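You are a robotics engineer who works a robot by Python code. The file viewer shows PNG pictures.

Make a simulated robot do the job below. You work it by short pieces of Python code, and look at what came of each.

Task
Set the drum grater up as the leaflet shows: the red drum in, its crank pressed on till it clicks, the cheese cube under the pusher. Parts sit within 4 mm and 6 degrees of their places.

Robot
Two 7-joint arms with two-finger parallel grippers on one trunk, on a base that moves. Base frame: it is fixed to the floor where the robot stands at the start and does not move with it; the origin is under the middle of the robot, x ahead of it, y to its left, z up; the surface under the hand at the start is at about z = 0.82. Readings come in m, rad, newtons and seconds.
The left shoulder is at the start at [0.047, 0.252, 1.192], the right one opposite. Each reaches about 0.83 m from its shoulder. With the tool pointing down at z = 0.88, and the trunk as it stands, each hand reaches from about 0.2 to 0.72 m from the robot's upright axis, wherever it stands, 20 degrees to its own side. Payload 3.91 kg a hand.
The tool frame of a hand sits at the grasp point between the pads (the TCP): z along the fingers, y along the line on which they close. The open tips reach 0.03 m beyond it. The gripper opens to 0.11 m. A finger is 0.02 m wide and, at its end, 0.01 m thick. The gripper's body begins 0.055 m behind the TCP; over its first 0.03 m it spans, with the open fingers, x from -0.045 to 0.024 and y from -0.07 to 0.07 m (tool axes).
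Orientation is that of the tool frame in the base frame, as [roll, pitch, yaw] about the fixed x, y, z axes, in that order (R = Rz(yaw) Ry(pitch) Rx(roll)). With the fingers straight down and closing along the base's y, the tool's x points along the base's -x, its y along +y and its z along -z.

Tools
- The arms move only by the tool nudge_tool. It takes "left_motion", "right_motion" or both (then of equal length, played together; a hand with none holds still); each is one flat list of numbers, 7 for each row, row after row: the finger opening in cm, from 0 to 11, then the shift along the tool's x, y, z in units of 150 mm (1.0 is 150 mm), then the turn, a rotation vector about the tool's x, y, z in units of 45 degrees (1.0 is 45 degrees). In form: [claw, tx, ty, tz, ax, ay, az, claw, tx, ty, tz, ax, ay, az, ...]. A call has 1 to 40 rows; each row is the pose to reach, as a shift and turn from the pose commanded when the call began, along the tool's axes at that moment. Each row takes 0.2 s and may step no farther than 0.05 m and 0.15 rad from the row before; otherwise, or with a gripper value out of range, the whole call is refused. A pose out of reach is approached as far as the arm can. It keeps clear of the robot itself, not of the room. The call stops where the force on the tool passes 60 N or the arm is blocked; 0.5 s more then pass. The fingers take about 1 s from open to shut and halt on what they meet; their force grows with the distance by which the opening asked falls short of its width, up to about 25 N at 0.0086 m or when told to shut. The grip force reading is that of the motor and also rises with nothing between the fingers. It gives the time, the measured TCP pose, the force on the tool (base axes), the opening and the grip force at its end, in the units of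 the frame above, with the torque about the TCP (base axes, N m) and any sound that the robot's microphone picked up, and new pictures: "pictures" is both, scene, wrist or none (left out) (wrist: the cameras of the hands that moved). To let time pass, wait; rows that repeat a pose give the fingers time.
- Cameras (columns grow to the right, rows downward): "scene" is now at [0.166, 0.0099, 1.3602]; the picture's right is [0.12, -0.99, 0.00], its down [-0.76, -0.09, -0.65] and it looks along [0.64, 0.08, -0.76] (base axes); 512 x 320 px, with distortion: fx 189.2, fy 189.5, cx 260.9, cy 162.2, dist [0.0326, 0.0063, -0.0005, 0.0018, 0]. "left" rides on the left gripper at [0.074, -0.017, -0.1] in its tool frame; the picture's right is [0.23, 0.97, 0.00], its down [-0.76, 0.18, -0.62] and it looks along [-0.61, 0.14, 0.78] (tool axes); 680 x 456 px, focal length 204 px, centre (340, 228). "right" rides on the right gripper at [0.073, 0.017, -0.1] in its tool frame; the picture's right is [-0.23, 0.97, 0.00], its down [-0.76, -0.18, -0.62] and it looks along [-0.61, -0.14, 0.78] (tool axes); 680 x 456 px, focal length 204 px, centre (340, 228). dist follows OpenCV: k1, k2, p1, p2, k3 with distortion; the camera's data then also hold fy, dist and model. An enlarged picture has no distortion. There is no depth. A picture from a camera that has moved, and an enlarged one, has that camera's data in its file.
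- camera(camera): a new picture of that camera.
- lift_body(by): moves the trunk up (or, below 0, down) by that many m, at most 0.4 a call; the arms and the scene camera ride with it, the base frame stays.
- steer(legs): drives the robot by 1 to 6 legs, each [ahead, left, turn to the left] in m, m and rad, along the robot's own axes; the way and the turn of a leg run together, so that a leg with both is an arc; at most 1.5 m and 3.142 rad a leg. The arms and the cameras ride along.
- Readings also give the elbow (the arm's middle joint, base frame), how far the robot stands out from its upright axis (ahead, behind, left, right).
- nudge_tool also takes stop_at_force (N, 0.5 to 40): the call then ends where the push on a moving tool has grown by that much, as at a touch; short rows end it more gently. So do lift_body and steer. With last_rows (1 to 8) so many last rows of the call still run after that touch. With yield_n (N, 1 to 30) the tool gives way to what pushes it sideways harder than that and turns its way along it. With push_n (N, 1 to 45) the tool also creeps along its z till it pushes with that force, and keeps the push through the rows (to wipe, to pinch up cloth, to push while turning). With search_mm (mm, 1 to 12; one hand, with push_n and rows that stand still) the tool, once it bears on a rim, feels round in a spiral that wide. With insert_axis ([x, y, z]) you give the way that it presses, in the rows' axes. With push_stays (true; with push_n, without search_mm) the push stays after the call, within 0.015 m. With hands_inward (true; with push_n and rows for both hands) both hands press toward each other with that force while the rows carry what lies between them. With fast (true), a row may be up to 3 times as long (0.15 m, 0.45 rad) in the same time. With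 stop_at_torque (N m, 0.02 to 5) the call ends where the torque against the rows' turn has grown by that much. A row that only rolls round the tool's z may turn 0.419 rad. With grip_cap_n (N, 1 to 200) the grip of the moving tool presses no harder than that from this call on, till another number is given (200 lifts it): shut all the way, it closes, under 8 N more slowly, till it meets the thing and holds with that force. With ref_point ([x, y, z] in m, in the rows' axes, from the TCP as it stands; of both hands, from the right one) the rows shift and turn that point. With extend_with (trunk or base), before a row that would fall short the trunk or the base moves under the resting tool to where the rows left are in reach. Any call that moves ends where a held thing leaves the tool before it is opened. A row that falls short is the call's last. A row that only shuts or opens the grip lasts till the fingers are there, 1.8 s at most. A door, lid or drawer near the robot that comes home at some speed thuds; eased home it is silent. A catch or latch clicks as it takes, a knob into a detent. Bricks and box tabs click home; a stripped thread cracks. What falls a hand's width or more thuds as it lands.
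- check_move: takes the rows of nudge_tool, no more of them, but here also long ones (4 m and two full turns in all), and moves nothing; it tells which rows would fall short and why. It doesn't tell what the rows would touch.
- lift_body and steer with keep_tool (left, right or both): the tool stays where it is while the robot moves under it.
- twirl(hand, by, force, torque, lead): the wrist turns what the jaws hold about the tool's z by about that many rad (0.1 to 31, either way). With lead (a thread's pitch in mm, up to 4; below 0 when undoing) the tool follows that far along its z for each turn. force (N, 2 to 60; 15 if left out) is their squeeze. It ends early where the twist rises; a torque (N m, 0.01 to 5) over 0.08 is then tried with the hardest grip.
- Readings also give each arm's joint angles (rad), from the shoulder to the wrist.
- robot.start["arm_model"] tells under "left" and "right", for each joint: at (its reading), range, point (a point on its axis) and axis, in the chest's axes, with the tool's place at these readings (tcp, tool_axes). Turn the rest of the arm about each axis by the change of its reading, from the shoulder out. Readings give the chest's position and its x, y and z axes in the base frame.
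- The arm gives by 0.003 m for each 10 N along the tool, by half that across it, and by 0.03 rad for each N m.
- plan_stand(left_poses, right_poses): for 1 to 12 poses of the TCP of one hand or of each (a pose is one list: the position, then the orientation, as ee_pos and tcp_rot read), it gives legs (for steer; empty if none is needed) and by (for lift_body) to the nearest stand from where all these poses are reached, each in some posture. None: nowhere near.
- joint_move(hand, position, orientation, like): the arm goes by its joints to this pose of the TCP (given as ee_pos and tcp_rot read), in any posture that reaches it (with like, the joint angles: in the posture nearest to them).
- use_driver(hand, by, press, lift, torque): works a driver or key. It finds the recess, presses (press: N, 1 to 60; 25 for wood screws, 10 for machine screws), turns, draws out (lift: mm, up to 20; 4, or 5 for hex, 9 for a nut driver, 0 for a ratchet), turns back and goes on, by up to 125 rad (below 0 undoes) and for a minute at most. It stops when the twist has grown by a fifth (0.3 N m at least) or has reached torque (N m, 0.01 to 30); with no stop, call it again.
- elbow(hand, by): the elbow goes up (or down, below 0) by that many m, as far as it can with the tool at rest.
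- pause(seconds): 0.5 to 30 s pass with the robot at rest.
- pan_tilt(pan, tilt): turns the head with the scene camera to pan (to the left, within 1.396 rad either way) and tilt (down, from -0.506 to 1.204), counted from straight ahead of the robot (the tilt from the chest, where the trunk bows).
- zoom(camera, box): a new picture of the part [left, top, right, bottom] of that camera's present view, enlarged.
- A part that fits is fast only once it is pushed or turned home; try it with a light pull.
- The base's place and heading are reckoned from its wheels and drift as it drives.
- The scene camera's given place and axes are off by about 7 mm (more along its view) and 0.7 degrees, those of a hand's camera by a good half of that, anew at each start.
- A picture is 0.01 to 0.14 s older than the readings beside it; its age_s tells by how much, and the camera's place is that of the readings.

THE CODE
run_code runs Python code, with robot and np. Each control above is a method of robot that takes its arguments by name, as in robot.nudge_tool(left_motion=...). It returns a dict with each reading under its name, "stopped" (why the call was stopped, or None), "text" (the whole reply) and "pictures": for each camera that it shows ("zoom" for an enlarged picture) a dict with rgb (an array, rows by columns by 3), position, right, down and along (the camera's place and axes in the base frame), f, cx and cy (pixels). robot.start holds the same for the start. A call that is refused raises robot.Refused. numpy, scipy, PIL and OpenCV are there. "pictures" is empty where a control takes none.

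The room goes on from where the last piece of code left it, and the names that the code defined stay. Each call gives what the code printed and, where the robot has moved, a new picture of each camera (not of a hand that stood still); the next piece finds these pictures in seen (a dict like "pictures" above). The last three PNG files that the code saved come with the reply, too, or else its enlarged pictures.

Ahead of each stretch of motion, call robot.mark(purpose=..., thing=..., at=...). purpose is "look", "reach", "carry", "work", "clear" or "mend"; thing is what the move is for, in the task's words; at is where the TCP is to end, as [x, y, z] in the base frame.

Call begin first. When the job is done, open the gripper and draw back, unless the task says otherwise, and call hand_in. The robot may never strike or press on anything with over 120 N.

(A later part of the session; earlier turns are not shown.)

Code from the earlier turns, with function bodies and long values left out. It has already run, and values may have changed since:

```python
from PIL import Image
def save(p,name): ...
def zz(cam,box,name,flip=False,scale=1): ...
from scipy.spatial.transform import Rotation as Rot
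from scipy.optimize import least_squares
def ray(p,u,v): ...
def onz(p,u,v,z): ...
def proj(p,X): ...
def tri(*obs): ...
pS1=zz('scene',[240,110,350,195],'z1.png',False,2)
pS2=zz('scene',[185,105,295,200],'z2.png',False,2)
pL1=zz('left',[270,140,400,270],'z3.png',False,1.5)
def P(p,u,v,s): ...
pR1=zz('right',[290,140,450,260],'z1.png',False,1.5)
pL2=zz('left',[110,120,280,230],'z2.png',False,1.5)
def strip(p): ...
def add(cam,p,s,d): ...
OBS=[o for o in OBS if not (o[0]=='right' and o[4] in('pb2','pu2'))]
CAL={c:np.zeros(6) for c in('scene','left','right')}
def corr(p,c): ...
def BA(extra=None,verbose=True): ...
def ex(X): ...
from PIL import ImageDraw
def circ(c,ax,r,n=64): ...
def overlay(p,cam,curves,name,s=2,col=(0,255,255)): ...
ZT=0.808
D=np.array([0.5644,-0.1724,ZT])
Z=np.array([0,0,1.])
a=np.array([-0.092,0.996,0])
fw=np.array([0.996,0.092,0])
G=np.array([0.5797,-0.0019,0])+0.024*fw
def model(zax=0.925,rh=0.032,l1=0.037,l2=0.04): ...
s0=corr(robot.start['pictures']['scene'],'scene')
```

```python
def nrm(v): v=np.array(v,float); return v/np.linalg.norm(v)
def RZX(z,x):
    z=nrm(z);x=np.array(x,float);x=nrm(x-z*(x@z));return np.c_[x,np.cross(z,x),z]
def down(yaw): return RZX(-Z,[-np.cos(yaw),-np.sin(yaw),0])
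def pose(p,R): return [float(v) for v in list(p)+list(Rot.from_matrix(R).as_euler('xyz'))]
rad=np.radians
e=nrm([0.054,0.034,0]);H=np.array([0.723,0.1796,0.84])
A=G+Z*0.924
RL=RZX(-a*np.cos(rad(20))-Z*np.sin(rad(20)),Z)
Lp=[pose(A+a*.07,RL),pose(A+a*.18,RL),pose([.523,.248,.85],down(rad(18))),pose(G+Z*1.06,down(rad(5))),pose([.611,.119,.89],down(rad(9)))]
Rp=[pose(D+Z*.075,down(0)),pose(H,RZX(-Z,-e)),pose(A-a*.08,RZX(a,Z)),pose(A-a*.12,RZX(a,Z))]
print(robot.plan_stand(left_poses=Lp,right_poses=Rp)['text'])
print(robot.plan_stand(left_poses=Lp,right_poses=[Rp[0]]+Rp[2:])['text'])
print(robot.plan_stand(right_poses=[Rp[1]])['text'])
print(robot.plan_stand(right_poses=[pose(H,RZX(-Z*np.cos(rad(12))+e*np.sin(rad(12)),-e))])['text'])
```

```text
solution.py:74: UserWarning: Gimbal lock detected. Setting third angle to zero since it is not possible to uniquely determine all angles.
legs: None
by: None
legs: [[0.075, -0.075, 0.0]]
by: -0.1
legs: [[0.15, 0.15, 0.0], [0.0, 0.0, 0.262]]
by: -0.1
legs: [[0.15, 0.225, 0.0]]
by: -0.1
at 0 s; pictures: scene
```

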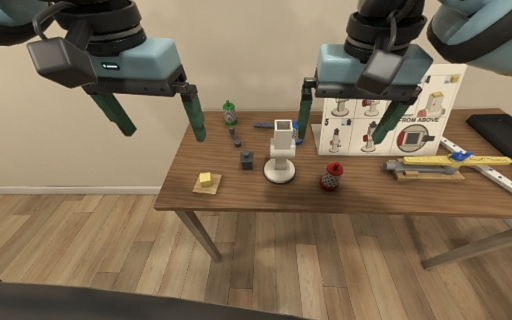

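```python
AM=robot.start['arm_model']
def rod(k,t):
    K=np.array([[0,-k[2],k[1]],[k[2],0,-k[0]],[-k[1],k[0],0]]);return np.eye(3)+np.sin(t)*K+(1-np.cos(t))*K@K
MD={h:dict(at=np.array(m['at']),rg=np.array(m['range']),pt=np.array(m['point']),ax=np.array([nrm(x) for x in m['axis']]),tcp=np.array(m['tcp']),R=np.array(m['tool_axes']).T) for h,m in AM.items()}
def FK(h,q,chest):
    m=MD[h];R=chest[1].copy();t=chest[0].copy();pts=[];axs=[]
    for i in range(7):
        pts.append(R@m['pt'][i]+t);axs.append(R@m['ax'][i])
        Ri=rod(m['ax'][i],q[i]-m['at'][i]);t=t+R@(m['pt'][i]-Ri@m['pt'][i]);R=R@Ri
    return R@m['tcp']+t,R@m['R'],np.array(pts),np.array(axs)
def chest_of(r): return np.array(r['chest position']),np.array(r['chest axes']).T
ch0=chest_of(robot.start)
for h in('left','right'):
    p,R,pts,_=FK(h,robot.start[h+'_joint angles'],ch0);print(p,R.round(2).tolist());print(pts)
def IK(h,p,R,q0,chest,it=80,marg=.05):
    m=MD[h];q=np.array(q0,float);lo,hi=m['rg'][:,0]+marg,m['rg'][:,1]-marg
    for _ in range(it):
        pp,RR,pts,axs=FK(h,q,chest)
        er=np.r_[p-pp,.25*Rot.from_matrix(R@RR.T).as_rotvec()]
        if np.linalg.norm(er)<3e-4: break
        J=np.r_[np.cross(axs,pp-pts).T,.25*axs.T]
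        w=np.ones(7)
        for k in range(2):
            Jw=J*w;dq=w*(Jw.T@np.linalg.solve(Jw@Jw.T+2e-4*np.eye(6),er))
            w=np.where(((q<=lo+1e-6)&(dq<0))|((q>=hi-1e-6)&(dq>0)),0,w)
        dq*=min(1,.3/max(abs(dq).max(),1e-9));q=np.clip(q+dq,lo,hi)
    return q,np.linalg.norm(er),pts
def stand(x,y,th,dz,ch=ch0):
    Rz=rod(Z,th);return Rz@ch[0]+[x,y,dz],Rz@ch[1]
def unpose(v): return np.array(v[:3]),Rot.from_euler('xyz',v[3:]).as_matrix()
q0={h:np.array(robot.start[h+'_joint angles']) for h in MD}
for st in [(.12,0,0,-.1),(.15,.05,rad(10),-.1),(.15,.0,rad(20),-.1),(.16,.0,rad(25),-.15),(.17,.08,rad(10),-.15)]:
    ch=stand(*st);print(np.array(st))
    for h,L in(('left',Lp),('right',Rp)):
        for v in L:
            q,er,pts=IK(h,*unpose(v),q0[h],ch);print('  ',h,np.round(v[:3],2),round(er,3),q.round(2),pts[3].round(2),round(np.linalg.norm(pts[5]-pts[1]),3))
```

```text
[0.3834 0.1968 1.1919] [[-1.0, -0.0, 0.0], [-0.0, 1.0, -0.0], [-0.0, -0.0, -1.0]]
[[0.0457 0.1822 1.1924]
 [0.0457 0.2522 1.1924]
 [0.1109 0.3241 1.2162]
 [0.2807 0.4712 1.2845]
 [0.3308 0.3905 1.3238]
 [0.3832 0.1968 1.3819]
 [0.3833 0.1968 1.327 ]]
[ 0.4221 -0.0853  1.1781] [[-1.0, -0.0, 0.0], [-0.0, 1.0, 0.0], [-0.0, 0.0, -1.0]]
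[[ 0.0457 -0.1818  1.1924]
 [ 0.0457 -0.2518  1.1924]
 [ 0.1355 -0.2931  1.2069]
 [ 0.3548 -0.3636  1.2527]
 [ 0.3956 -0.279   1.2943]
 [ 0.4219 -0.0854  1.3682]
 [ 0.422  -0.0854  1.3131]]
[ 0.12  0.    0.   -0.1 ]
   left [0.6  0.07 0.92] 0.0 [ 1.58  0.87 -1.43  1.87  2.3  -0.55  2.05] [0.39 0.49 1.02] 0.428
   left [0.59 0.18 0.92] 0.0 [ 1.55  1.13 -1.41  1.86  2.56 -0.75  1.77] [0.33 0.54 1.03] 0.431
   left [0.52 0.25 0.85] 0.0 [ 1.86  0.99 -1.66  2.14  1.46 -1.47  1.47] [0.37 0.51 1.08] 0.361
   left [0.6  0.   1.06] 0.0 [ 2.22  0.17 -1.49  1.4   1.84 -1.74  1.35] [0.48 0.28 1.19] 0.529
   left [0.61 0.12 0.89] 0.0 [ 1.94  0.52 -1.62  1.71  1.57 -1.53  1.35] [0.47 0.39 1.09] 0.465
   right [ 0.56 -0.17  0.88] 0.0 [ 1.73  0.72 -1.39  1.96 -1.69  1.67 -1.92] [ 0.43 -0.45  1.05] 0.407
   right [0.72 0.18 0.84] 0.066 [ 1.77 -0.35 -1.43  0.55 -1.84  1.4  -2.76] [ 0.47 -0.11  1.07] 0.632
   right [ 0.61 -0.08  0.92] 0.0 [ 1.14  0.67 -0.9   1.58 -0.66  0.99 -1.45] [ 0.37 -0.44  0.91] 0.493
   right [ 0.61 -0.12  0.92] 0.0 [ 1.14  0.74 -0.89  1.55 -0.59  1.07 -1.5 ] [ 0.36 -0.46  0.92] 0.499
[ 0.15    0.05    0.1745 -0.1   ]
   left [0.6  0.07 0.92] 0.0 [ 1.62  0.55 -1.49  1.8   2.16 -0.52  2.2 ] [0.41 0.5  1.  ] 0.446
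   left [0.59 0.18 0.92] 0.0 [ 1.58  0.82 -1.42  1.84  2.38 -0.69  1.94] [0.34 0.57 1.01] 0.435
   left [0.52 0.25 0.85] 0.0 [ 1.88  0.64 -1.69  2.07  1.47 -1.46  1.57] [0.4  0.53 1.08] 0.38
   left [0.6  0.   1.06] 0.0 [ 2.25 -0.18 -1.49  1.16  1.86 -1.72  1.29] [0.47 0.27 1.2 ] 0.568
   left [0.61 0.12 0.89] 0.0 [ 1.96  0.18 -1.64  1.56  1.6  -1.51  1.36] [0.47 0.39 1.1 ] 0.497
   right [ 0.56 -0.17  0.88] 0.0 [ 1.66  1.17 -1.33  2.27 -1.66  1.63 -1.89] [ 0.44 -0.45  1.06] 0.327
   right [0.72 0.18 0.84] 0.0 [ 1.78 -0.09 -1.48  0.81 -1.76  1.54 -2.64] [ 0.55 -0.08  1.04] 0.612
   right [ 0.61 -0.08  0.92] 0.0 [ 0.92  1.13 -0.83  1.86 -0.34  0.9  -1.7 ] [ 0.39 -0.46  0.97] 0.432
   right [ 0.61 -0.12  0.92] 0.0 [ 0.93  1.22 -0.86  1.81 -0.24  1.   -1.78] [ 0.38 -0.47  0.99] 0.444
[ 0.15    0.      0.3491 -0.1   ]
   left [0.6  0.07 0.92] 0.0 [ 1.6   0.41 -1.44  1.62  2.29 -0.73  2.01] [0.35 0.46 0.99] 0.485
   left [0.59 0.18 0.92] 0.0 [ 1.6   0.64 -1.4   1.61  2.44 -0.91  1.83] [0.3  0.51 1.  ] 0.487
   left [0.52 0.25 0.85] 0.0 [ 1.87  0.54 -1.66  1.91  1.48 -1.47  1.34] [0.34 0.49 1.07] 0.42
   left [0.6  0.   1.06] 0.0 [ 2.25 -0.26 -1.47  1.09  1.85 -1.72  1.12] [0.42 0.25 1.2 ] 0.579
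   left [0.61 0.12 0.89] 0.0 [ 1.95  0.08 -1.63  1.44  1.6  -1.51  1.17] [0.42 0.36 1.1 ] 0.522
   right [ 0.56 -0.17  0.88] 0.0 [ 1.65  1.29 -1.33  2.4  -1.65  1.6  -1.7 ] [ 0.5  -0.47  1.07] 0.29
   right [0.72 0.18 0.84] 0.0 [ 1.77  0.05 -1.46  0.91 -1.76  1.55 -2.5 ] [ 0.58 -0.1   1.04] 0.601
   right [ 0.61 -0.08  0.92] 0.0 [ 0.75  1.33 -0.79  2.02 -0.09  0.71 -1.94] [ 0.44 -0.5   1.01] 0.391
   right [ 0.61 -0.12  0.92] 0.0 [ 0.82  1.45 -0.92  1.98  0.05  0.83 -2.08] [ 0.43 -0.51  1.04] 0.401
[ 0.16    0.      0.4363 -0.15  ]
   left [0.6  0.07 0.92] 0.0 [ 1.71  0.32 -1.44  1.6   2.33 -0.77  2.07] [0.35 0.45 0.97] 0.489
   left [0.59 0.18 0.92] 0.0 [ 1.7   0.54 -1.4   1.59  2.47 -0.96  1.9 ] [0.3  0.5  0.98] 0.491
   left [0.52 0.25 0.85] 0.0 [ 1.96  0.45 -1.61  1.87  1.59 -1.53  1.3 ] [0.33 0.49 1.05] 0.428
   left [0.6  0.   1.06] 0.006 [ 2.46 -0.35 -1.57  0.96  2.08 -1.69  1.  ] [0.39 0.23 1.19] 0.596
   left [0.61 0.12 0.89] 0.0 [ 2.03 -0.02 -1.58  1.37  1.67 -1.58  1.12] [0.41 0.35 1.08] 0.533
   right [ 0.56 -0.17  0.88] 0.008 [ 1.74  1.43 -1.24  2.46 -1.46  1.68 -1.67] [ 0.51 -0.47  1.04] 0.271
   right [0.72 0.18 0.84] 0.0 [ 1.82  0.23 -1.42  1.16 -1.72  1.65 -2.36] [ 0.63 -0.11  1.01] 0.569
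   right [ 0.61 -0.08  0.92] 0.0 [ 0.95  1.62 -1.02  2.19  0.26  0.69 -2.18] [ 0.47 -0.5   1.04] 0.347
   right [ 0.61 -0.12  0.92] 0.0 [ 1.08  1.71 -1.2   2.15  0.28  0.83 -2.2 ] [ 0.45 -0.51  1.06] 0.359
[ 0.17    0.08    0.1745 -0.15  ]
   left [0.6  0.07 0.92] 0.0 [ 1.79  0.52 -1.56  1.9   2.09 -0.42  2.43] [0.44 0.52 1.  ] 0.422
   left [0.59 0.18 0.92] 0.0 [ 1.7   0.81 -1.45  1.97  2.31 -0.61  2.15] [0.37 0.6  0.99] 0.403
   left [0.52 0.25 0.85] 0.0 [ 1.99  0.58 -1.64  2.13  1.59 -1.51  1.69] [0.43 0.54 1.06] 0.363
   left [0.6  0.   1.06] 0.0 [ 2.36 -0.27 -1.44  1.04  1.93 -1.78  1.29] [0.47 0.27 1.18] 0.586
   left [0.61 0.12 0.89] 0.0 [ 2.05  0.12 -1.6   1.59  1.69 -1.56  1.44] [0.5  0.41 1.08] 0.492
   right [ 0.56 -0.17  0.88] 0.0 [ 1.73  1.29 -1.24  2.33 -1.51  1.71 -1.93] [ 0.43 -0.45  1.03] 0.307
   right [0.72 0.18 0.84] 0.0 [ 1.83  0.07 -1.44  1.11 -1.71  1.64 -2.5 ] [ 0.59 -0.1   1.01] 0.575
   right [ 0.61 -0.08  0.92] 0.0 [ 0.95  1.31 -0.82  1.98 -0.2   0.9  -1.71] [ 0.39 -0.46  0.97] 0.403
   right [ 0.61 -0.12  0.92] 0.0 [ 0.98  1.4  -0.89  1.91 -0.1   1.02 -1.8 ] [ 0.38 -0.47  0.99] 0.419
at 0 s; pictures: none, as the robot has not moved
```

```python
def segd(P0,P1,Q):
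    d=P1-P0;t=np.clip((Q-P0)@d/(d@d),0,1);return np.linalg.norm(Q-(P0+t[:,None]*d),axis=1).min()
chute=np.array([G+Z*z+.024*(i*a+j*fw) for i in(-1,0,1) for j in(-1,0,1) for z in(1.02,.98)])
def lean(yaw,phi):
    h=np.array([np.cos(yaw),np.sin(yaw),0]);return RZX(-Z*np.cos(phi)+h*np.sin(phi),-h)
def IKe(h,p,R,q0,chest,ez,marg=.05):
    m=MD[h];lo,hi=m['rg'][:,0]+marg,m['rg'][:,1]-marg
    def f(q):
        pp,RR,pts,_=FK(h,q,chest);return np.r_[p-pp,.25*Rot.from_matrix(R@RR.T).as_rotvec(),.02*(pts[3][2]-ez)]
    q,_,_=IK(h,p,R,q0,chest,marg=marg)
    s=least_squares(f,np.clip(q,lo+1e-4,hi-1e-4),bounds=(lo,hi));return s.x,np.linalg.norm(s.fun[:6]),FK(h,s.x,chest)[2]
for st in [(.15,.15,rad(15),0),(.15,.12,rad(12),0),(.14,.1,rad(18),0),(.15,.1,rad(10),0),(.15,.18,rad(5),0)]:
    ch=stand(*st);print(np.array(st))
    for nm,h,p,R in [('ins','left',A+a*.07,RL),('chute0','left',G+Z*1.07,down(rad(5))),('chute-85','left',G+Z*1.07,lean(rad(-85),rad(20))),('crank','right',H,RZX(-Z,-e)),('press','right',A-a*.08,RZX(a,Z)),('cheeseR','right',np.array([.523,.248,.85]),down(rad(18)))]:
        q,er,pts=IK(h,p,R,q0[h],ch);print('  ',nm,round(er,3),q.round(2),pts[3].round(2),round(np.linalg.norm(pts[5]-pts[1]),3),round(segd(pts[3],pts[5],chute),3))
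        if nm=='crank':
            q,er,pts=IKe(h,p,R,q0[h],ch,1.22);print('   up',round(er,3),q.round(2),pts[3].round(2),round(segd(pts[3],pts[5],chute),3))
```

```text
[0.15   0.15   0.2618 0.    ]
   ins 0.0 [ 1.41  0.14 -1.5   1.45  2.02 -0.51  2.08] [0.4  0.5  1.03] 0.52 0.225
   chute0 0.076 [ 2.05 -0.35 -1.49  1.06  1.64 -1.55  1.41] [0.45 0.34 1.28] 0.579 0.245
   chute-85 0.005 [ 2.08 -0.35 -1.57  1.1   1.82 -1.24 -0.31] [0.45 0.34 1.24] 0.577 0.232
   crank 0.0 [ 1.59  0.35 -1.51  1.24 -1.86  1.42 -2.54] [ 0.58 -0.09  1.09] 0.556 0.044
   up 0.0 [ 2.08  0.14 -2.45  1.24 -1.03  0.86 -2.62] [ 0.59 -0.02  1.22] 0.12
   press 0.0 [ 0.83  1.33 -1.1   1.58 -0.01  1.21 -2.22] [ 0.4  -0.37  1.1 ] 0.493 0.252
   cheeseR 0.0 [ 1.58  0.25 -1.65  1.79 -1.94  1.48 -1.63] [ 0.57 -0.05  1.08] 0.448 0.051
[0.15   0.12   0.2094 0.    ]
   ins 0.0 [ 1.41  0.29 -1.5   1.55  2.04 -0.49  2.08] [0.41 0.5  1.03] 0.5 0.225
   chute0 0.027 [ 2.02 -0.35 -1.45  1.05  1.6  -1.65  1.34] [0.46 0.3  1.27] 0.584 0.24
   chute-85 0.0 [ 1.95 -0.22 -1.41  1.25  1.62 -1.38 -0.23] [0.47 0.34 1.2 ] 0.555 0.232
   crank 0.0 [ 1.61  0.17 -1.52  1.05 -1.85  1.41 -2.6 ] [ 0.56 -0.08  1.09] 0.584 0.044
   up 0.0 [ 2.06 -0.05 -2.52  1.05 -0.84  0.88 -2.73] [ 0.56 -0.01  1.21] 0.116
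   press 0.0 [ 0.82  1.2  -0.98  1.59 -0.16  1.13 -2.08] [ 0.39 -0.39  1.07] 0.49 0.252
   cheeseR 0.0 [ 1.6   0.1  -1.66  1.63 -1.91  1.47 -1.68] [ 0.56 -0.06  1.08] 0.482 0.058
[0.14   0.1    0.3142 0.    ]
   ins 0.0 [ 1.4   0.18 -1.46  1.41  2.13 -0.62  1.95] [0.37 0.47 1.03] 0.527 0.225
   chute0 0.053 [ 2.05 -0.35 -1.49  1.05  1.64 -1.59  1.3 ] [0.43 0.31 1.28] 0.581 0.241
   chute-85 0.0 [ 1.95 -0.31 -1.4   1.12  1.64 -1.4  -0.37] [0.44 0.33 1.2 ] 0.574 0.232
   crank 0.0 [ 1.6   0.27 -1.5   1.1  -1.85  1.41 -2.54] [ 0.58 -0.09  1.09] 0.577 0.045
   up 0.0 [ 2.07  0.05 -2.52  1.1  -0.88  0.86 -2.67] [ 0.58 -0.02  1.22] 0.117
   press 0.0 [ 0.77  1.31 -1.04  1.66  0.01  1.08 -2.23] [ 0.41 -0.41  1.1 ] 0.477 0.252
   cheeseR 0.0 [ 1.59  0.17 -1.64  1.64 -1.91  1.47 -1.64] [ 0.57 -0.05  1.08] 0.481 0.054
[0.15   0.1    0.1745 0.    ]
   ins 0.0 [ 1.4   0.38 -1.49  1.61  2.06 -0.48  2.06] [0.41 0.5  1.03] 0.487 0.225
   chute0 0.0 [ 2.11 -0.32 -1.58  1.08  1.75 -1.6   1.31] [0.47 0.28 1.25] 0.58 0.239
   chute-85 0.0 [ 1.94 -0.11 -1.41  1.36  1.61 -1.39 -0.19] [0.49 0.35 1.2 ] 0.536 0.232
   crank 0.0 [ 1.62  0.04 -1.53  0.9  -1.84  1.4  -2.65] [ 0.55 -0.07  1.09] 0.602 0.046
   up 0.0 [ 2.01 -0.16 -2.52  0.9  -0.79  0.94 -2.78] [ 0.55 -0.02  1.19] 0.108
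   press 0.0 [ 0.83  1.1  -0.94  1.6  -0.26  1.1  -1.99] [ 0.38 -0.41  1.05] 0.49 0.252
   cheeseR 0.0 [ 1.6   0.   -1.67  1.53 -1.9   1.46 -1.73] [ 0.54 -0.06  1.08] 0.504 0.065
[0.15   0.18   0.0873 0.    ]
   ins 0.0 [ 1.45  0.29 -1.57  1.59  1.89 -0.32  2.31] [0.46 0.53 1.04] 0.492 0.225
   chute0 0.035 [ 2.04 -0.35 -1.49  0.98  1.63 -1.61  1.42] [0.48 0.32 1.27] 0.589 0.238
   chute-85 0.0 [ 1.96 -0.24 -1.42  1.18  1.6  -1.36 -0.15] [0.5  0.35 1.21] 0.566 0.232
   crank 0.0 [ 1.61  0.15 -1.53  1.04 -1.85  1.41 -2.71] [ 0.53 -0.06  1.09] 0.585 0.047
   up 0.0 [ 2.06 -0.07 -2.52  1.04 -0.84  0.88 -2.84] [0.54 0.   1.21] 0.118
   press 0.0 [ 0.95  1.07 -1.    1.39 -0.27  1.34 -1.97] [ 0.36 -0.34  1.05] 0.531 0.252
   cheeseR 0.0 [ 1.59  0.15 -1.67  1.72 -1.93  1.48 -1.77] [ 0.53 -0.06  1.08] 0.464 0.068
at 0 s; pictures: none, as the robot has not moved
```

```python
from scipy.spatial.transform import Slerp
ST=robot.start
def cur(h): return np.array(ST[h+'_ee_pos']),Rot.from_euler('xyz',ST[h+'_tcp_rot']).as_matrix()
GRIP={'left':11.,'right':11.}
def dense(h,wps,rnd=.04,start=None):
    p,R=start if start else cur(h);W=[(p,R,GRIP[h])]
    for w in wps: W.append((np.array(w[0],float),w[1] if w[1] is not None else W[-1][1],w[2] if len(w)>2 and w[2] is not None else W[-1][2]))
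    L=[max(np.linalg.norm(b[0]-a_[0])/.04,Rot.from_matrix(b[1]@a_[1].T).magnitude()/.12,1e-3) for a_,b in zip(W,W[1:])]
    s=np.r_[0,np.cumsum(L)];t=np.linspace(0,s[-1],600)
    Pp=np.c_[[np.interp(t,s,[w[0][i] for w in W]) for i in range(3)]].T
    Q=Slerp(s,Rot.from_matrix([w[1] for w in W]))(t).as_quat()
    for i in range(1,len(Q)):
        if Q[i]@Q[i-1]<0: Q[i]*=-1
    g=np.interp(t,s,[w[2] for w in W])
    k=int(min(rnd/.04/s[-1]*600,200))
    if k>1 and len(W)>2:
        ker=np.hanning(2*k+1);ker/=ker.sum()
        def sm(V):
            E=np.r_[2*V[0]-V[k:0:-1],V,2*V[-1]-V[-2:-k-2:-1]];return np.c_[[np.convolve(E[:,i],ker,'valid') for i in range(V.shape[1])]].T
        Pp=sm(Pp);Q=sm(Q)
    return Pp,Rot.from_quat(Q),g,s[-1]
def prof(n):
    v=np.ones(n)
    if n>=6: v[0]=.4;v[1]=.8;v[-1]=.3;v[-2]=.65
    elif n>=3: v[0]=.6;v[-1]=.5
    return np.cumsum(v)/v.sum()
def plan(left=None,right=None,n=None,rnd=.04,hold=0):
    Dn={h:dense(h,w,rnd) for h,w in(('left',left),('right',right)) if w}
    if n is None: n=int(np.ceil(max(d[3] for d in Dn.values())+1.7))
    out={};ab={}
    for h,(Pp,Q,g,_) in Dn.items():
        p0,R0=cur(h);rows=[];ab[h]=[]
        for u in list(prof(n))+[1.]*hold:
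            i=int(round(u*599));Rm=Q[i].as_matrix();ab[h].append((Pp[i],Rm))
            rows+=[float(g[i])]+list(R0.T@(Pp[i]-p0)/.15)+list(Rot.from_matrix(R0.T@Rm).as_rotvec()/(np.pi/4))
        out[h+'_motion']=[float(x) for x in rows]
    return out,ab
def show(r):
    print('stopped:',r['stopped'])
    print('\n'.join(l for l in r['text'].split('\n') if not l.startswith(('trunk','chest','head','stands'))))
def go(pl,**kw):
    global ST
    m=pl[0] if isinstance(pl,tuple) else pl
    r=robot.nudge_tool(**m,**kw);ST={**ST,**r}
    for k,v in m.items(): GRIP[k.split('_')[0]]=v[-7]
    show(r);return r
def grip(h,o,n=1,**kw): return go({h+'_motion':[o,0,0,0,0,0,0]*n},**kw)
Rd=down(rad(5.3))
pl=plan(right=[(D+Z*.20-fw*.01,Rd,8.5),(D+Z*.16,Rd,8.0)])
print(robot.check_move(**pl[0])['text'])
robot.mark(purpose='reach',thing='red drum',at=list(map(float,D+Z*.078)))
r=go(pl)
```

```text
every row is in reach
stopped: None
clock: 2.5
left_ee_pos: [0.3844, 0.1967, 1.1913]
left_tcp_rot: [3.141, -0.001, -3.139]
left_contact_force: [-0.2, 0.6, 0.5]
left_wrist_torque: [-0.03, -0.02, 0.0]
left_opening: 0.1097
left_finger_force: 0.0
left_joint angles: [2.281, 0.803, -1.374, 2.023, 2.0, -1.852, 1.307]
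left_elbow: [0.2807, 0.4687, 1.2865]
right_ee_pos: [0.5619, -0.1724, 0.9687]
right_tcp_rot: [3.14, 0.003, -3.05]
right_contact_force: [0.3, 0.4, -0.4]
right_wrist_torque: [-0.02, -0.01, -0.01]
right_opening: 0.0799
right_finger_force: 0.1
right_joint angles: [1.871, 0.536, -1.578, 1.438, -1.618, 1.522, -2.332]
right_elbow: [0.3484, -0.3933, 1.1731]
right joints allow a turn about the tool's z of: [5.236, -0.524]
robot x, y, heading: [0.0026, -0.0008, -0.003]
at 2 s; pictures: scene, right
```

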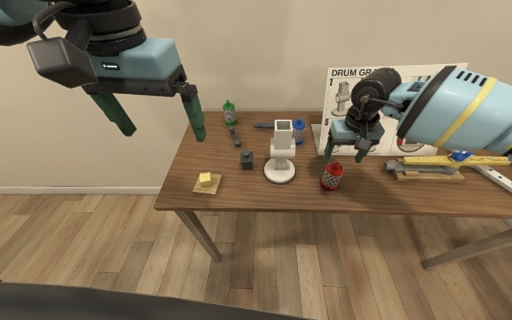

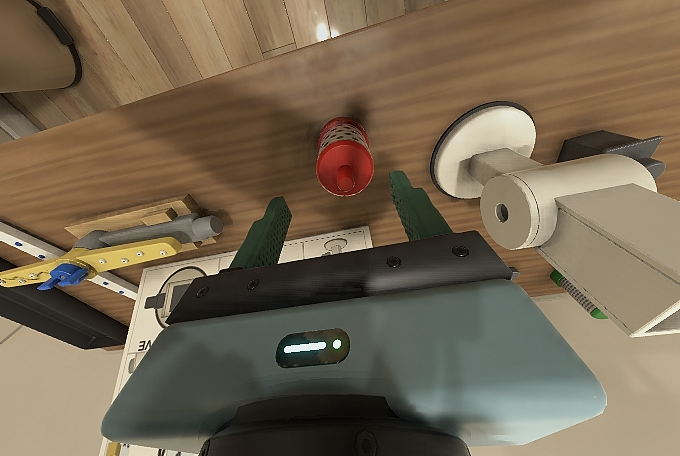

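```python
pR2=zz('right',[270,100,420,215],'z1.png',False,1.5)
pR3=zz('right',[420,90,680,345],'z2.png',False,2)
pS3=zz('scene',[310,55,400,125],'z3.png',False,1.5)
```

```text
at 2 s; pictures: z1.png, z2.png, z3.png
```

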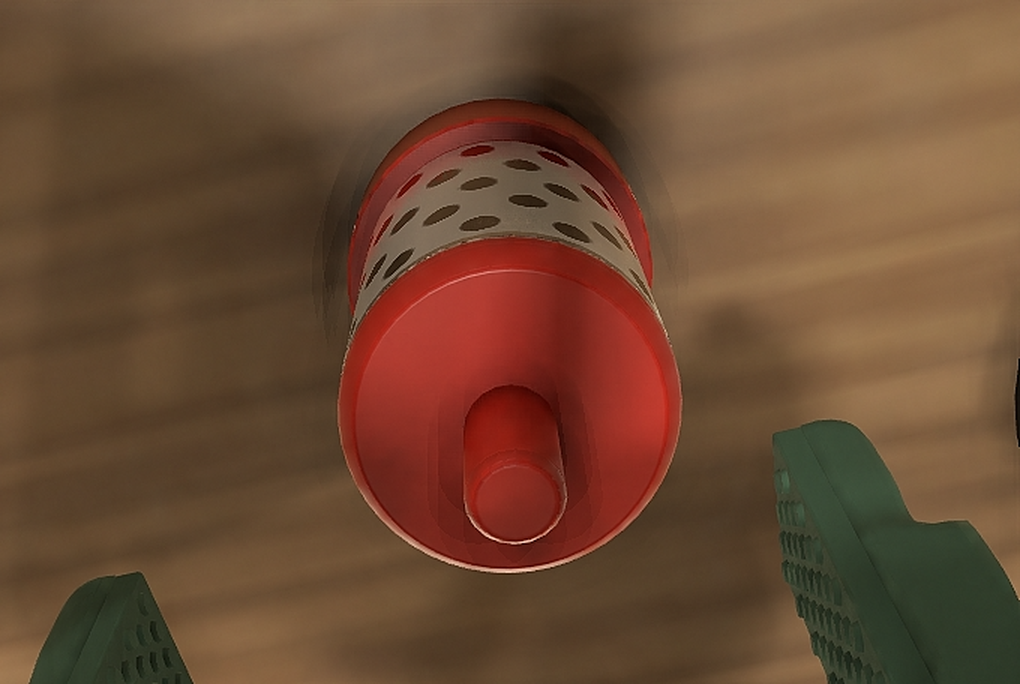

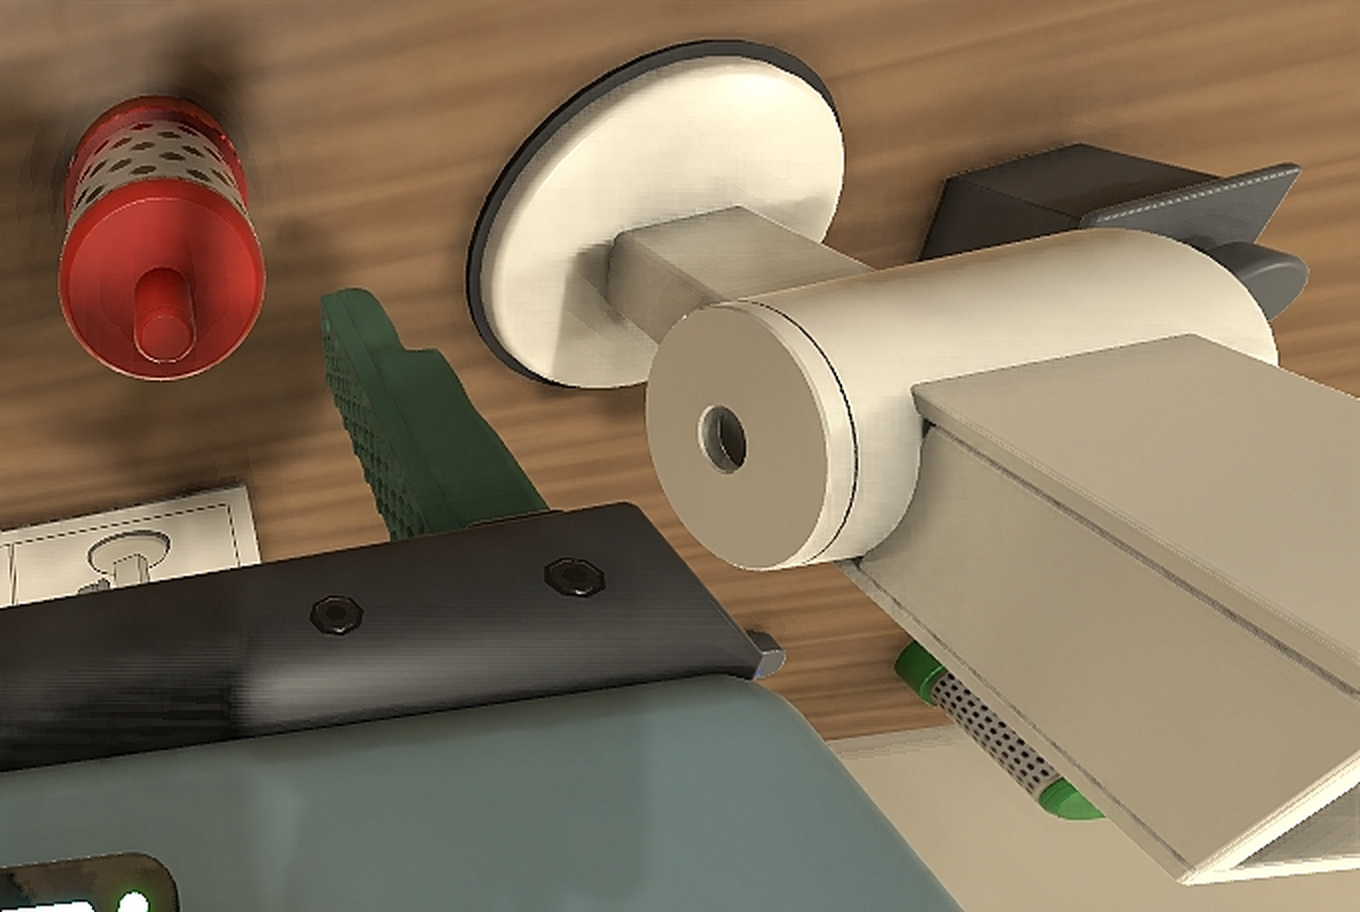

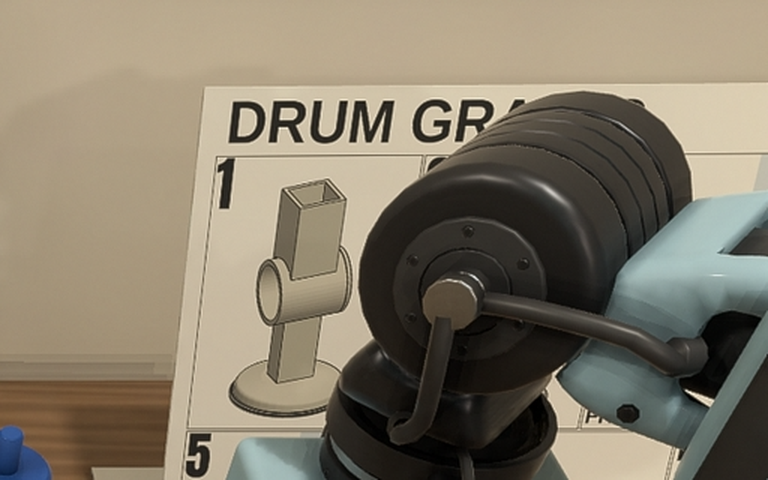

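```python
add('right',pR2,1.5,dict(sp=(517,502)))
add('right',pR3,2,dict(co1=(739,206),co2=(618,235),cb1=(1190,334),cb2=(913,387),lf=(246,485),pb1=(1080,143),pb2=(947,179),pu1=(1301,166),ch3=(1186,884)))
add('scene',pS1,2,dict(ch3=(487,75)))
X=BA(ex)
def edgefit(items,x0,fn):
    # items: (cam,pic,scale,curve index,[(u,v)..]); fn(x)-> list of 3d polylines
    def f(x):
        cs=fn(x);r=[]
        for cam,p,s,i,uv in items:
            c=(proj(corr(p,cam),cs[i])+.5)*s-.5
            for w in np.array(uv,float):
                A_,B_=c[:-1],c[1:];d=B_-A_;t=np.clip(((w-A_)*d).sum(1)/np.maximum((d*d).sum(1),1e-9),0,1);v=w-(A_+t[:,None]*d);k=np.argmin((v*v).sum(1))
                r.append(np.sign(d[k,0]*v[k,1]-d[k,1]*v[k,0])*np.linalg.norm(v[k]))
        return np.array(r)
    s=least_squares(f,x0,x_scale=.001,diff_step=1e-5);return s.x,np.round(s.fun,1)
D=np.r_[X['sp'][:2],X['pb1'][2]];print(D,X['sp'][2]-D[2])
def m2():
    return [circ(D,Z,.029),circ(D+Z*.016,Z,.029),circ(D+Z*.082,Z,.026),circ(X['sp'],Z,.006),circ(D+Z*.085,Z,.007)]
overlay(pR2,'right',m2(),'z1.png',1.5);overlay(pL2,'left',m2(),'z2.png',1.5);overlay(pR3,'right',model(.924,.032,.035,.04),'z3.png',2)
```

```text
{'scene': array([ 0.0031, -0.0028,  0.0005,  0.0038, -0.0124,  0.0064]), 'left': array([-0.0002, -0.0028,  0.0033,  0.0009,  0.0026,  0.0005]), 'right': array([ 0.001 ,  0.0008, -0.0048,  0.003 ,  0.0011,  0.0025])}
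b1 [0.4777 0.286  0.8144] [('s', 0.7), ('l', 0.5)]
b2 [0.4764 0.2062 0.8145] [('s', 0.2), ('l', 0.2)]
b3 [0.5554 0.205  0.8146] [('s', 0.6), ('l', 0.4)]
c1 [0.4973 0.2572 0.846 ] [('s', 0.9), ('l', 0.6)]
c2 [0.5079 0.2232 0.8461] [('s', 1.7), ('l', 0.9)]
c3 [0.5404 0.2355 0.8466] [('s', 1.3), ('l', 0.9)]
c4 [0.5295 0.2685 0.847 ] [('s', 1.5), ('l', 0.8)]
cb1 [0.5727 0.0221 0.9501] [('s', 1.3), ('r', 0.5), ('r', 0.3)]
cb2 [ 0.5768 -0.0247  0.9509] [('s', 0.4), ('r', 0.2), ('r', 0.2)]
ch1 [0.5728 0.023  1.0239] [('s', 2.6), ('r', 0.6)]
ch2 [ 0.5768 -0.0245  1.0242] [('s', 1.1), ('r', 0.5)]
ch3 [ 0.6228 -0.0204  1.0241] [('r', 0.3), ('s', 0.7)]
co1 [0.5845 0.0176 0.8344] [('s', 1.1), ('r', 0.1), ('r', 0.7)]
co2 [ 0.5881 -0.0198  0.8351] [('s', 1.6), ('r', 0.4), ('r', 0.6)]
hub [0.7141 0.1784 0.8324] [('s', 0.1), ('l', 0.1)]
knob [0.7667 0.2118 0.8595] [('s', 0.0), ('l', 0.0)]
lf [ 0.6873 -0.1447  0.8191] [('s', 0.7), ('r', 0.9), ('l', 0.6), ('r', 0.7)]
pb1 [0.5862 0.1345 0.8168] [('s', 0.3), ('l', 0.3), ('r', 0.3)]
pb2 [0.5925 0.0976 0.8165] [('s', 0.4), ('l', 0.5), ('r', 0.5)]
pu1 [0.5806 0.1388 0.8673] [('s', 0.4), ('l', 0.7), ('r', 0.4)]
pu2 [0.5882 0.0924 0.8672] [('s', 0.4), ('l', 0.2)]
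puk [0.6052 0.1188 0.8899] [('s', 0.3), ('l', 0.2)]
sp [ 0.5588 -0.1675  0.925 ] [('s', 1.1), ('r', 0.5), ('l', 0.4), ('r', 0.2)]
[ 0.5588 -0.1675  0.8168] 0.10819257891179168
at 2 s; pictures: z1.png, z2.png, z3.png
```

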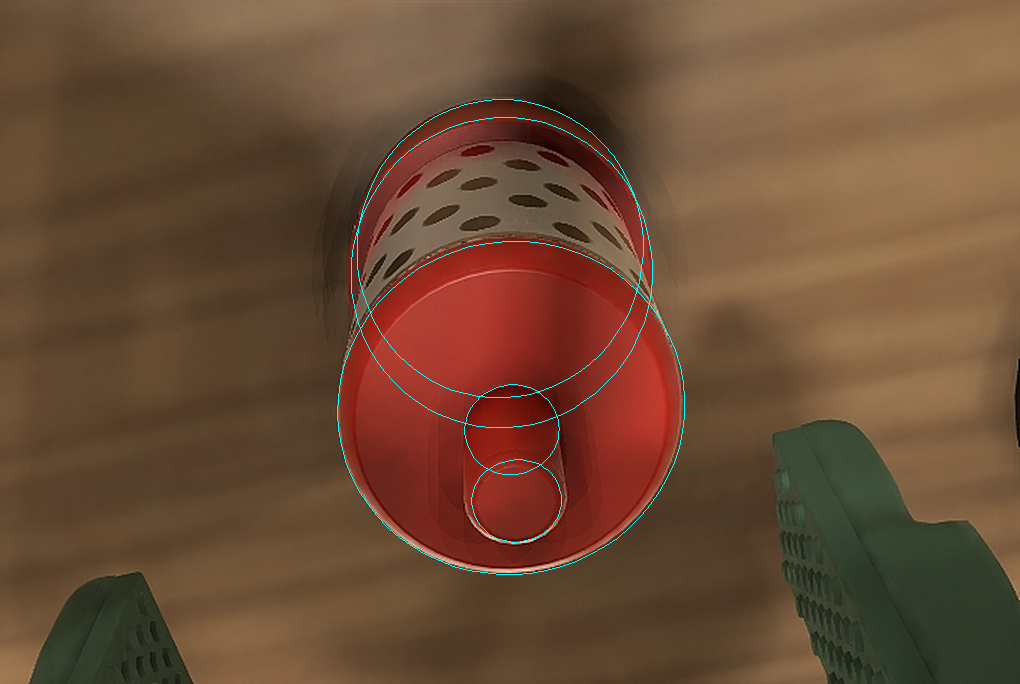

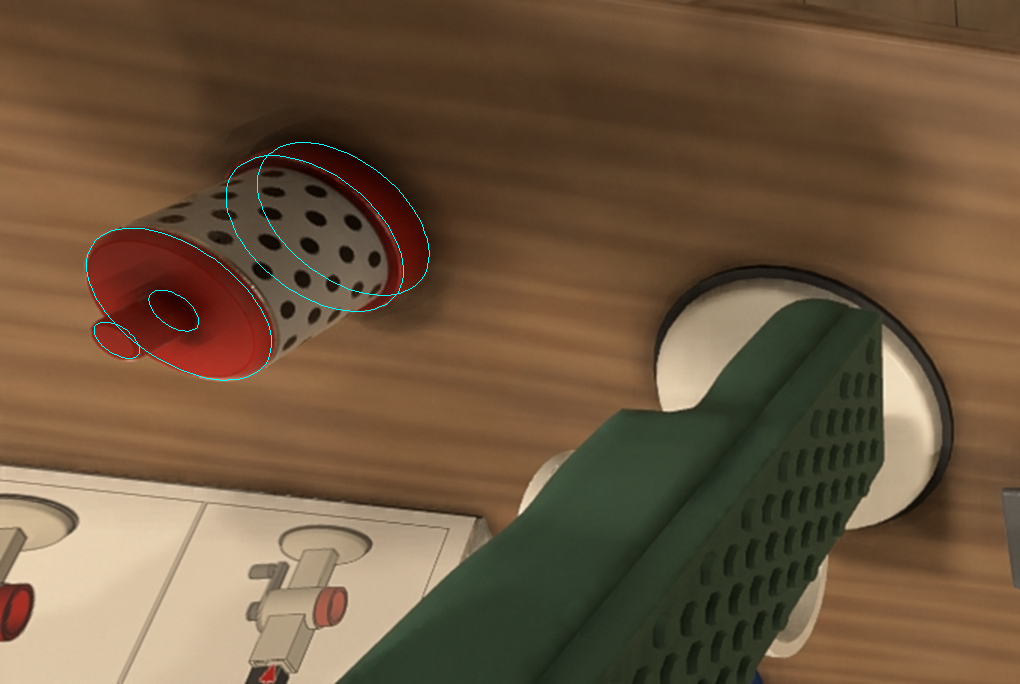

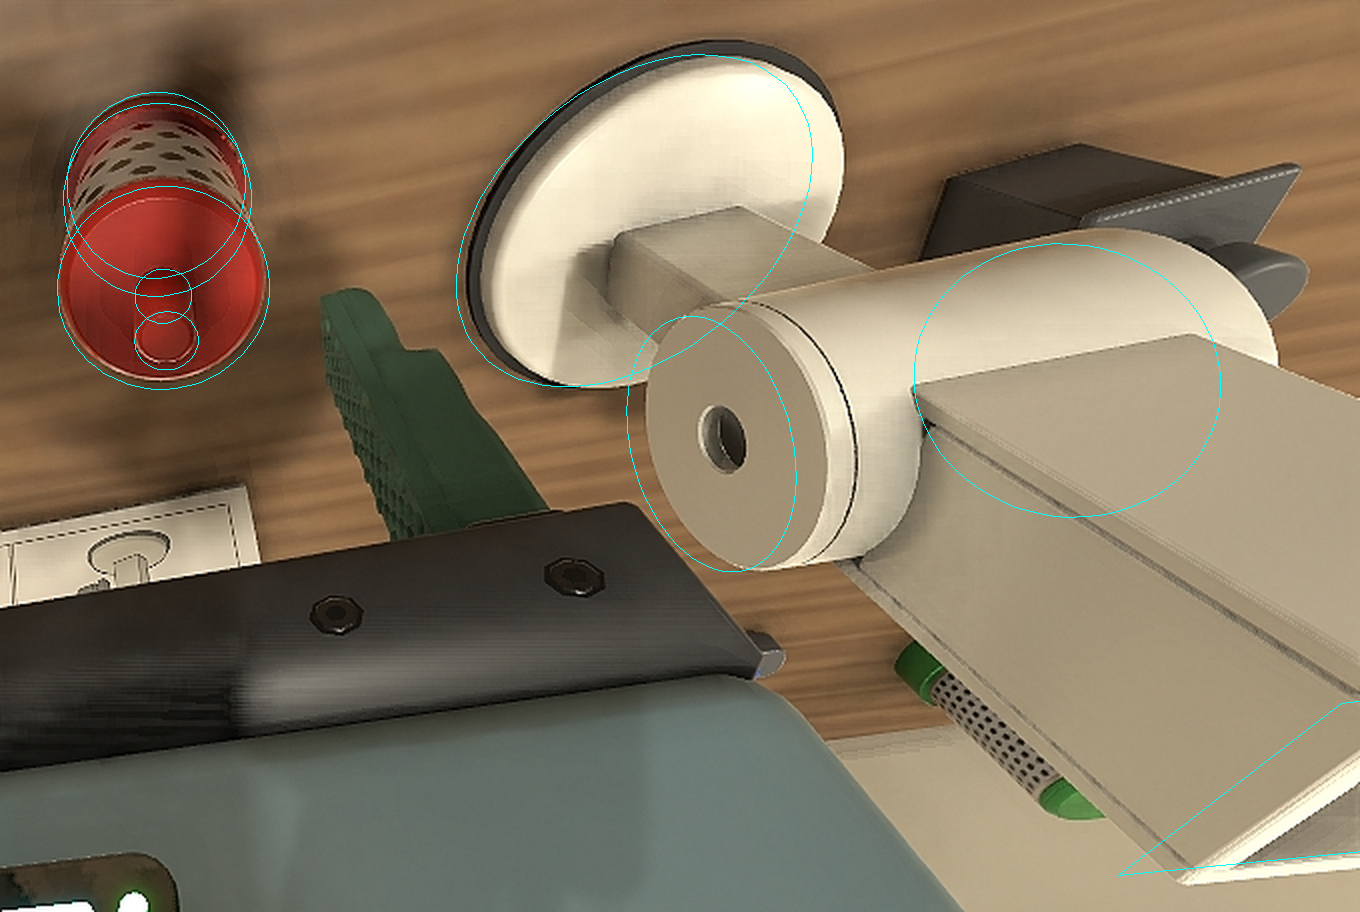

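```python
FOBS=[] # cam,pic,u,v,tcp,R,opening,sx,sy
def tp(r,h): return np.array(r[h+'_ee_pos']),Rot.from_euler('xyz',r[h+'_tcp_rot']).as_matrix(),r[h+'_opening']
def addf(cam,p,s,t,l):
    for u,v,sx,sy in l: FOBS.append((cam,strip(p),(u+.5)/s-.5,(v+.5)/s-.5,t,sx,sy))
addf('left',pL1,1.5,tp(robot.start,'left'),[(912,335,1,1),(858,438,-1,1),(100,160,1,-1),(101,285,-1,-1)])
addf('right',pR1,1.5,tp(robot.start,'right'),[(741,160,1,1),(744,305,-1,1)])
addf('right',pR2,1.5,tp(ST,'right'),[(773,433,1,1),(140,572,1,-1)])
FP=np.array([.009,0,.03])
def BA(extra=None,verbose=True):
    global FP
    ids=sorted({o[4] for o in OBS}); ids=[i for i in ids if sum(o[4]==i for o in OBS)>1]
    X0=np.array([tri(*[(corr(o[1],o[0]),o[2],o[3]) for o in OBS if o[4]==i])[0] for i in ids])
    cams=['scene','left','right']; obs=[o for o in OBS if o[4] in ids]
    sig=np.array([[.004,.004,.006,.007,.007,.007],[.0025,.0025,.003,.004,.004,.004],[.0025,.0025,.003,.004,.004,.004]])
    def f(x):
        C=x[:18].reshape(3,6);fp=x[18:21];X=dict(zip(ids,x[21:].reshape(-1,3)));r=[(C/sig).ravel(),(fp-[.009,0,.03])/[.002,.001,.001]]
        for c,p,u,v,k in obs: r.append(proj(corr(p,C[cams.index(c)]),X[k])[0]-[u,v])
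        for c,p,u,v,(t,R,o),sx,sy in FOBS: r.append((proj(corr(p,C[cams.index(c)]),t+R@[sx*fp[0],sy*(o/2+fp[1]),fp[2]])[0]-[u,v])/2.5)
        if extra: r.append(np.array(extra(X)))
        return np.concatenate(r)
    s=least_squares(f,np.r_[np.concatenate([CAL[c] for c in cams]),FP,X0.ravel()],loss='soft_l1',f_scale=2,x_scale='jac')
    for i,c in enumerate(cams): CAL[c]=s.x[6*i:6*i+6]
    FP=s.x[18:21];X=dict(zip(ids,s.x[21:].reshape(-1,3)))
    if verbose:
        print(CAL,FP);rr=f(s.x)
        res=rr[21:21+2*len(obs)].reshape(-1,2)
        for i in ids: print(i,X[i],[(o[0][0],round(float(np.linalg.norm(r)),1)) for o,r in zip(obs,res) if o[4]==i])
        print('fingers',(2.5*rr[21+2*len(obs):21+2*len(obs)+2*len(FOBS)]).round(1))
    return X
X=BA(ex)
```

```text
{'scene': array([ 0.0027, -0.0029,  0.0003,  0.0043, -0.0158,  0.0039]), 'left': array([ 0.0019, -0.0035,  0.0029, -0.0015,  0.0053, -0.0025]), 'right': array([ 0.0034,  0.0015, -0.0032,  0.0041,  0.0021,  0.0008])} [ 0.0094 -0.0004  0.03  ]
b1 [0.4777 0.2893 0.813 ] [('s', 0.8), ('l', 0.5)]
b2 [0.4767 0.2092 0.8132] [('s', 0.3), ('l', 0.2)]
b3 [0.5561 0.2083 0.8133] [('s', 0.6), ('l', 0.4)]
c1 [0.4974 0.2604 0.8449] [('s', 1.0), ('l', 0.7)]
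c2 [0.5082 0.2264 0.8449] [('s', 1.7), ('l', 0.9)]
c3 [0.5408 0.2389 0.8454] [('s', 1.2), ('l', 0.8)]
c4 [0.5297 0.2719 0.8458] [('s', 1.5), ('l', 0.8)]
cb1 [0.5742 0.0245 0.9492] [('s', 1.2), ('r', 0.5), ('r', 0.2)]
cb2 [ 0.5784 -0.0223  0.95  ] [('s', 0.4), ('r', 0.2), ('r', 0.2)]
ch1 [0.5743 0.0254 1.0231] [('s', 2.8), ('r', 0.6)]
ch2 [ 0.5784 -0.0221  1.0233] [('s', 1.1), ('r', 0.5)]
ch3 [ 0.6245 -0.0178  1.0232] [('r', 0.2), ('s', 0.6)]
co1 [0.5859 0.0201 0.8332] [('s', 1.3), ('r', 0.2), ('r', 0.7)]
co2 [ 0.5897 -0.0173  0.834 ] [('s', 1.4), ('r', 0.4), ('r', 0.6)]
hub [0.7158 0.1823 0.8309] [('s', 0.1), ('l', 0.0)]
knob [0.7686 0.2161 0.8581] [('s', 0.2), ('l', 0.1)]
lf [ 0.6896 -0.1421  0.8176] [('s', 0.7), ('r', 0.6), ('l', 0.4), ('r', 0.9)]
pb1 [0.5875 0.1377 0.8152] [('s', 0.2), ('l', 0.2), ('r', 0.2)]
pb2 [0.5939 0.1007 0.8149] [('s', 0.4), ('l', 0.5), ('r', 0.5)]
pu1 [0.582  0.1419 0.8658] [('s', 0.4), ('l', 1.0), ('r', 0.6)]
pu2 [0.5895 0.0954 0.8657] [('s', 0.3), ('l', 0.1)]
puk [0.6064 0.122  0.8887] [('s', 0.2), ('l', 0.2)]
sp [ 0.5605 -0.1652  0.9243] [('s', 1.1), ('r', 0.2), ('l', 0.2), ('r', 0.2)]
fingers [ 1.  -1.9 -0.4 -0.3 -0.5 -1.2  0.4  2.7 -0.9  3.1 -0.9 -2.4  2.5  0.5 -0.  -0.2]
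at 2 s; pictures: none, as the robot has not moved
```

```python
ZT=0.816;D=np.r_[X['sp'][:2],ZT]
pl=plan(right=[(D+Z*.135,Rd,8.0),(D+Z*.078,Rd,7.0)],rnd=.02,n=5)
r=go(pl)
r=grip('right',0,pictures='wrist')
pR4=zz('right',[230,100,470,300],'z1.png',False,1.5)
```

```text
stopped: None
clock: 4.2
left_ee_pos: [0.3845, 0.1966, 1.1913]
left_tcp_rot: [3.141, -0.001, -3.139]
left_contact_force: [0.3, -0.4, 0.1]
left_wrist_torque: [-0.02, 0.02, 0.01]
left_opening: 0.1097
left_finger_force: 0.0
left_joint angles: [2.281, 0.803, -1.374, 2.023, 2.0, -1.852, 1.307]
left_elbow: [0.2807, 0.4687, 1.2865]
right_ee_pos: [0.5625, -0.164, 0.8949]
right_tcp_rot: [3.139, -0.006, -3.049]
right_contact_force: [0.7, -0.6, 0.1]
right_wrist_torque: [-0.01, -0.03, 0.0]
right_opening: 0.0702
right_finger_force: 0.4
right_joint angles: [1.756, 0.489, -1.62, 1.368, -1.691, 1.415, -2.342]
right_elbow: [0.3492, -0.383, 1.1389]
right joints allow a turn about the tool's z of: [5.411, -0.524]
robot x, y, heading: [0.0026, -0.0008, -0.003]
stopped: None
clock: 5.1
left_ee_pos: [0.3844, 0.1967, 1.1912]
left_tcp_rot: [3.141, -0.001, -3.139]
left_contact_force: [0.6, 0.9, 0.0]
left_mean force: [0.0, 0.13, -0.31]
left_wrist_torque: [-0.02, 0.01, -0.02]
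left_opening: 0.1097
left_finger_force: 0.0
left_joint angles: [2.281, 0.803, -1.374, 2.023, 2.0, -1.854, 1.307]
left_elbow: [0.2807, 0.4687, 1.2865]
right_ee_pos: [0.5621, -0.1657, 0.896]
right_tcp_rot: [3.139, -0.006, -3.047]
right_contact_force: [0.2, -0.6, 0.7]
right_mean force: [-0.09, -0.14, 0.2]
right_wrist_torque: [0.0, 0.02, 0.01]
right_opening: 0.0505
right_finger_force: 24.9
right_joint angles: [1.756, 0.49, -1.62, 1.368, -1.689, 1.415, -2.344]
right_elbow: [0.3492, -0.383, 1.1389]
right joints allow a turn about the tool's z of: [5.411, -0.524]
robot x, y, heading: [0.0026, -0.0008, -0.003]
at 5 s; pictures: scene, right, z1.png
```

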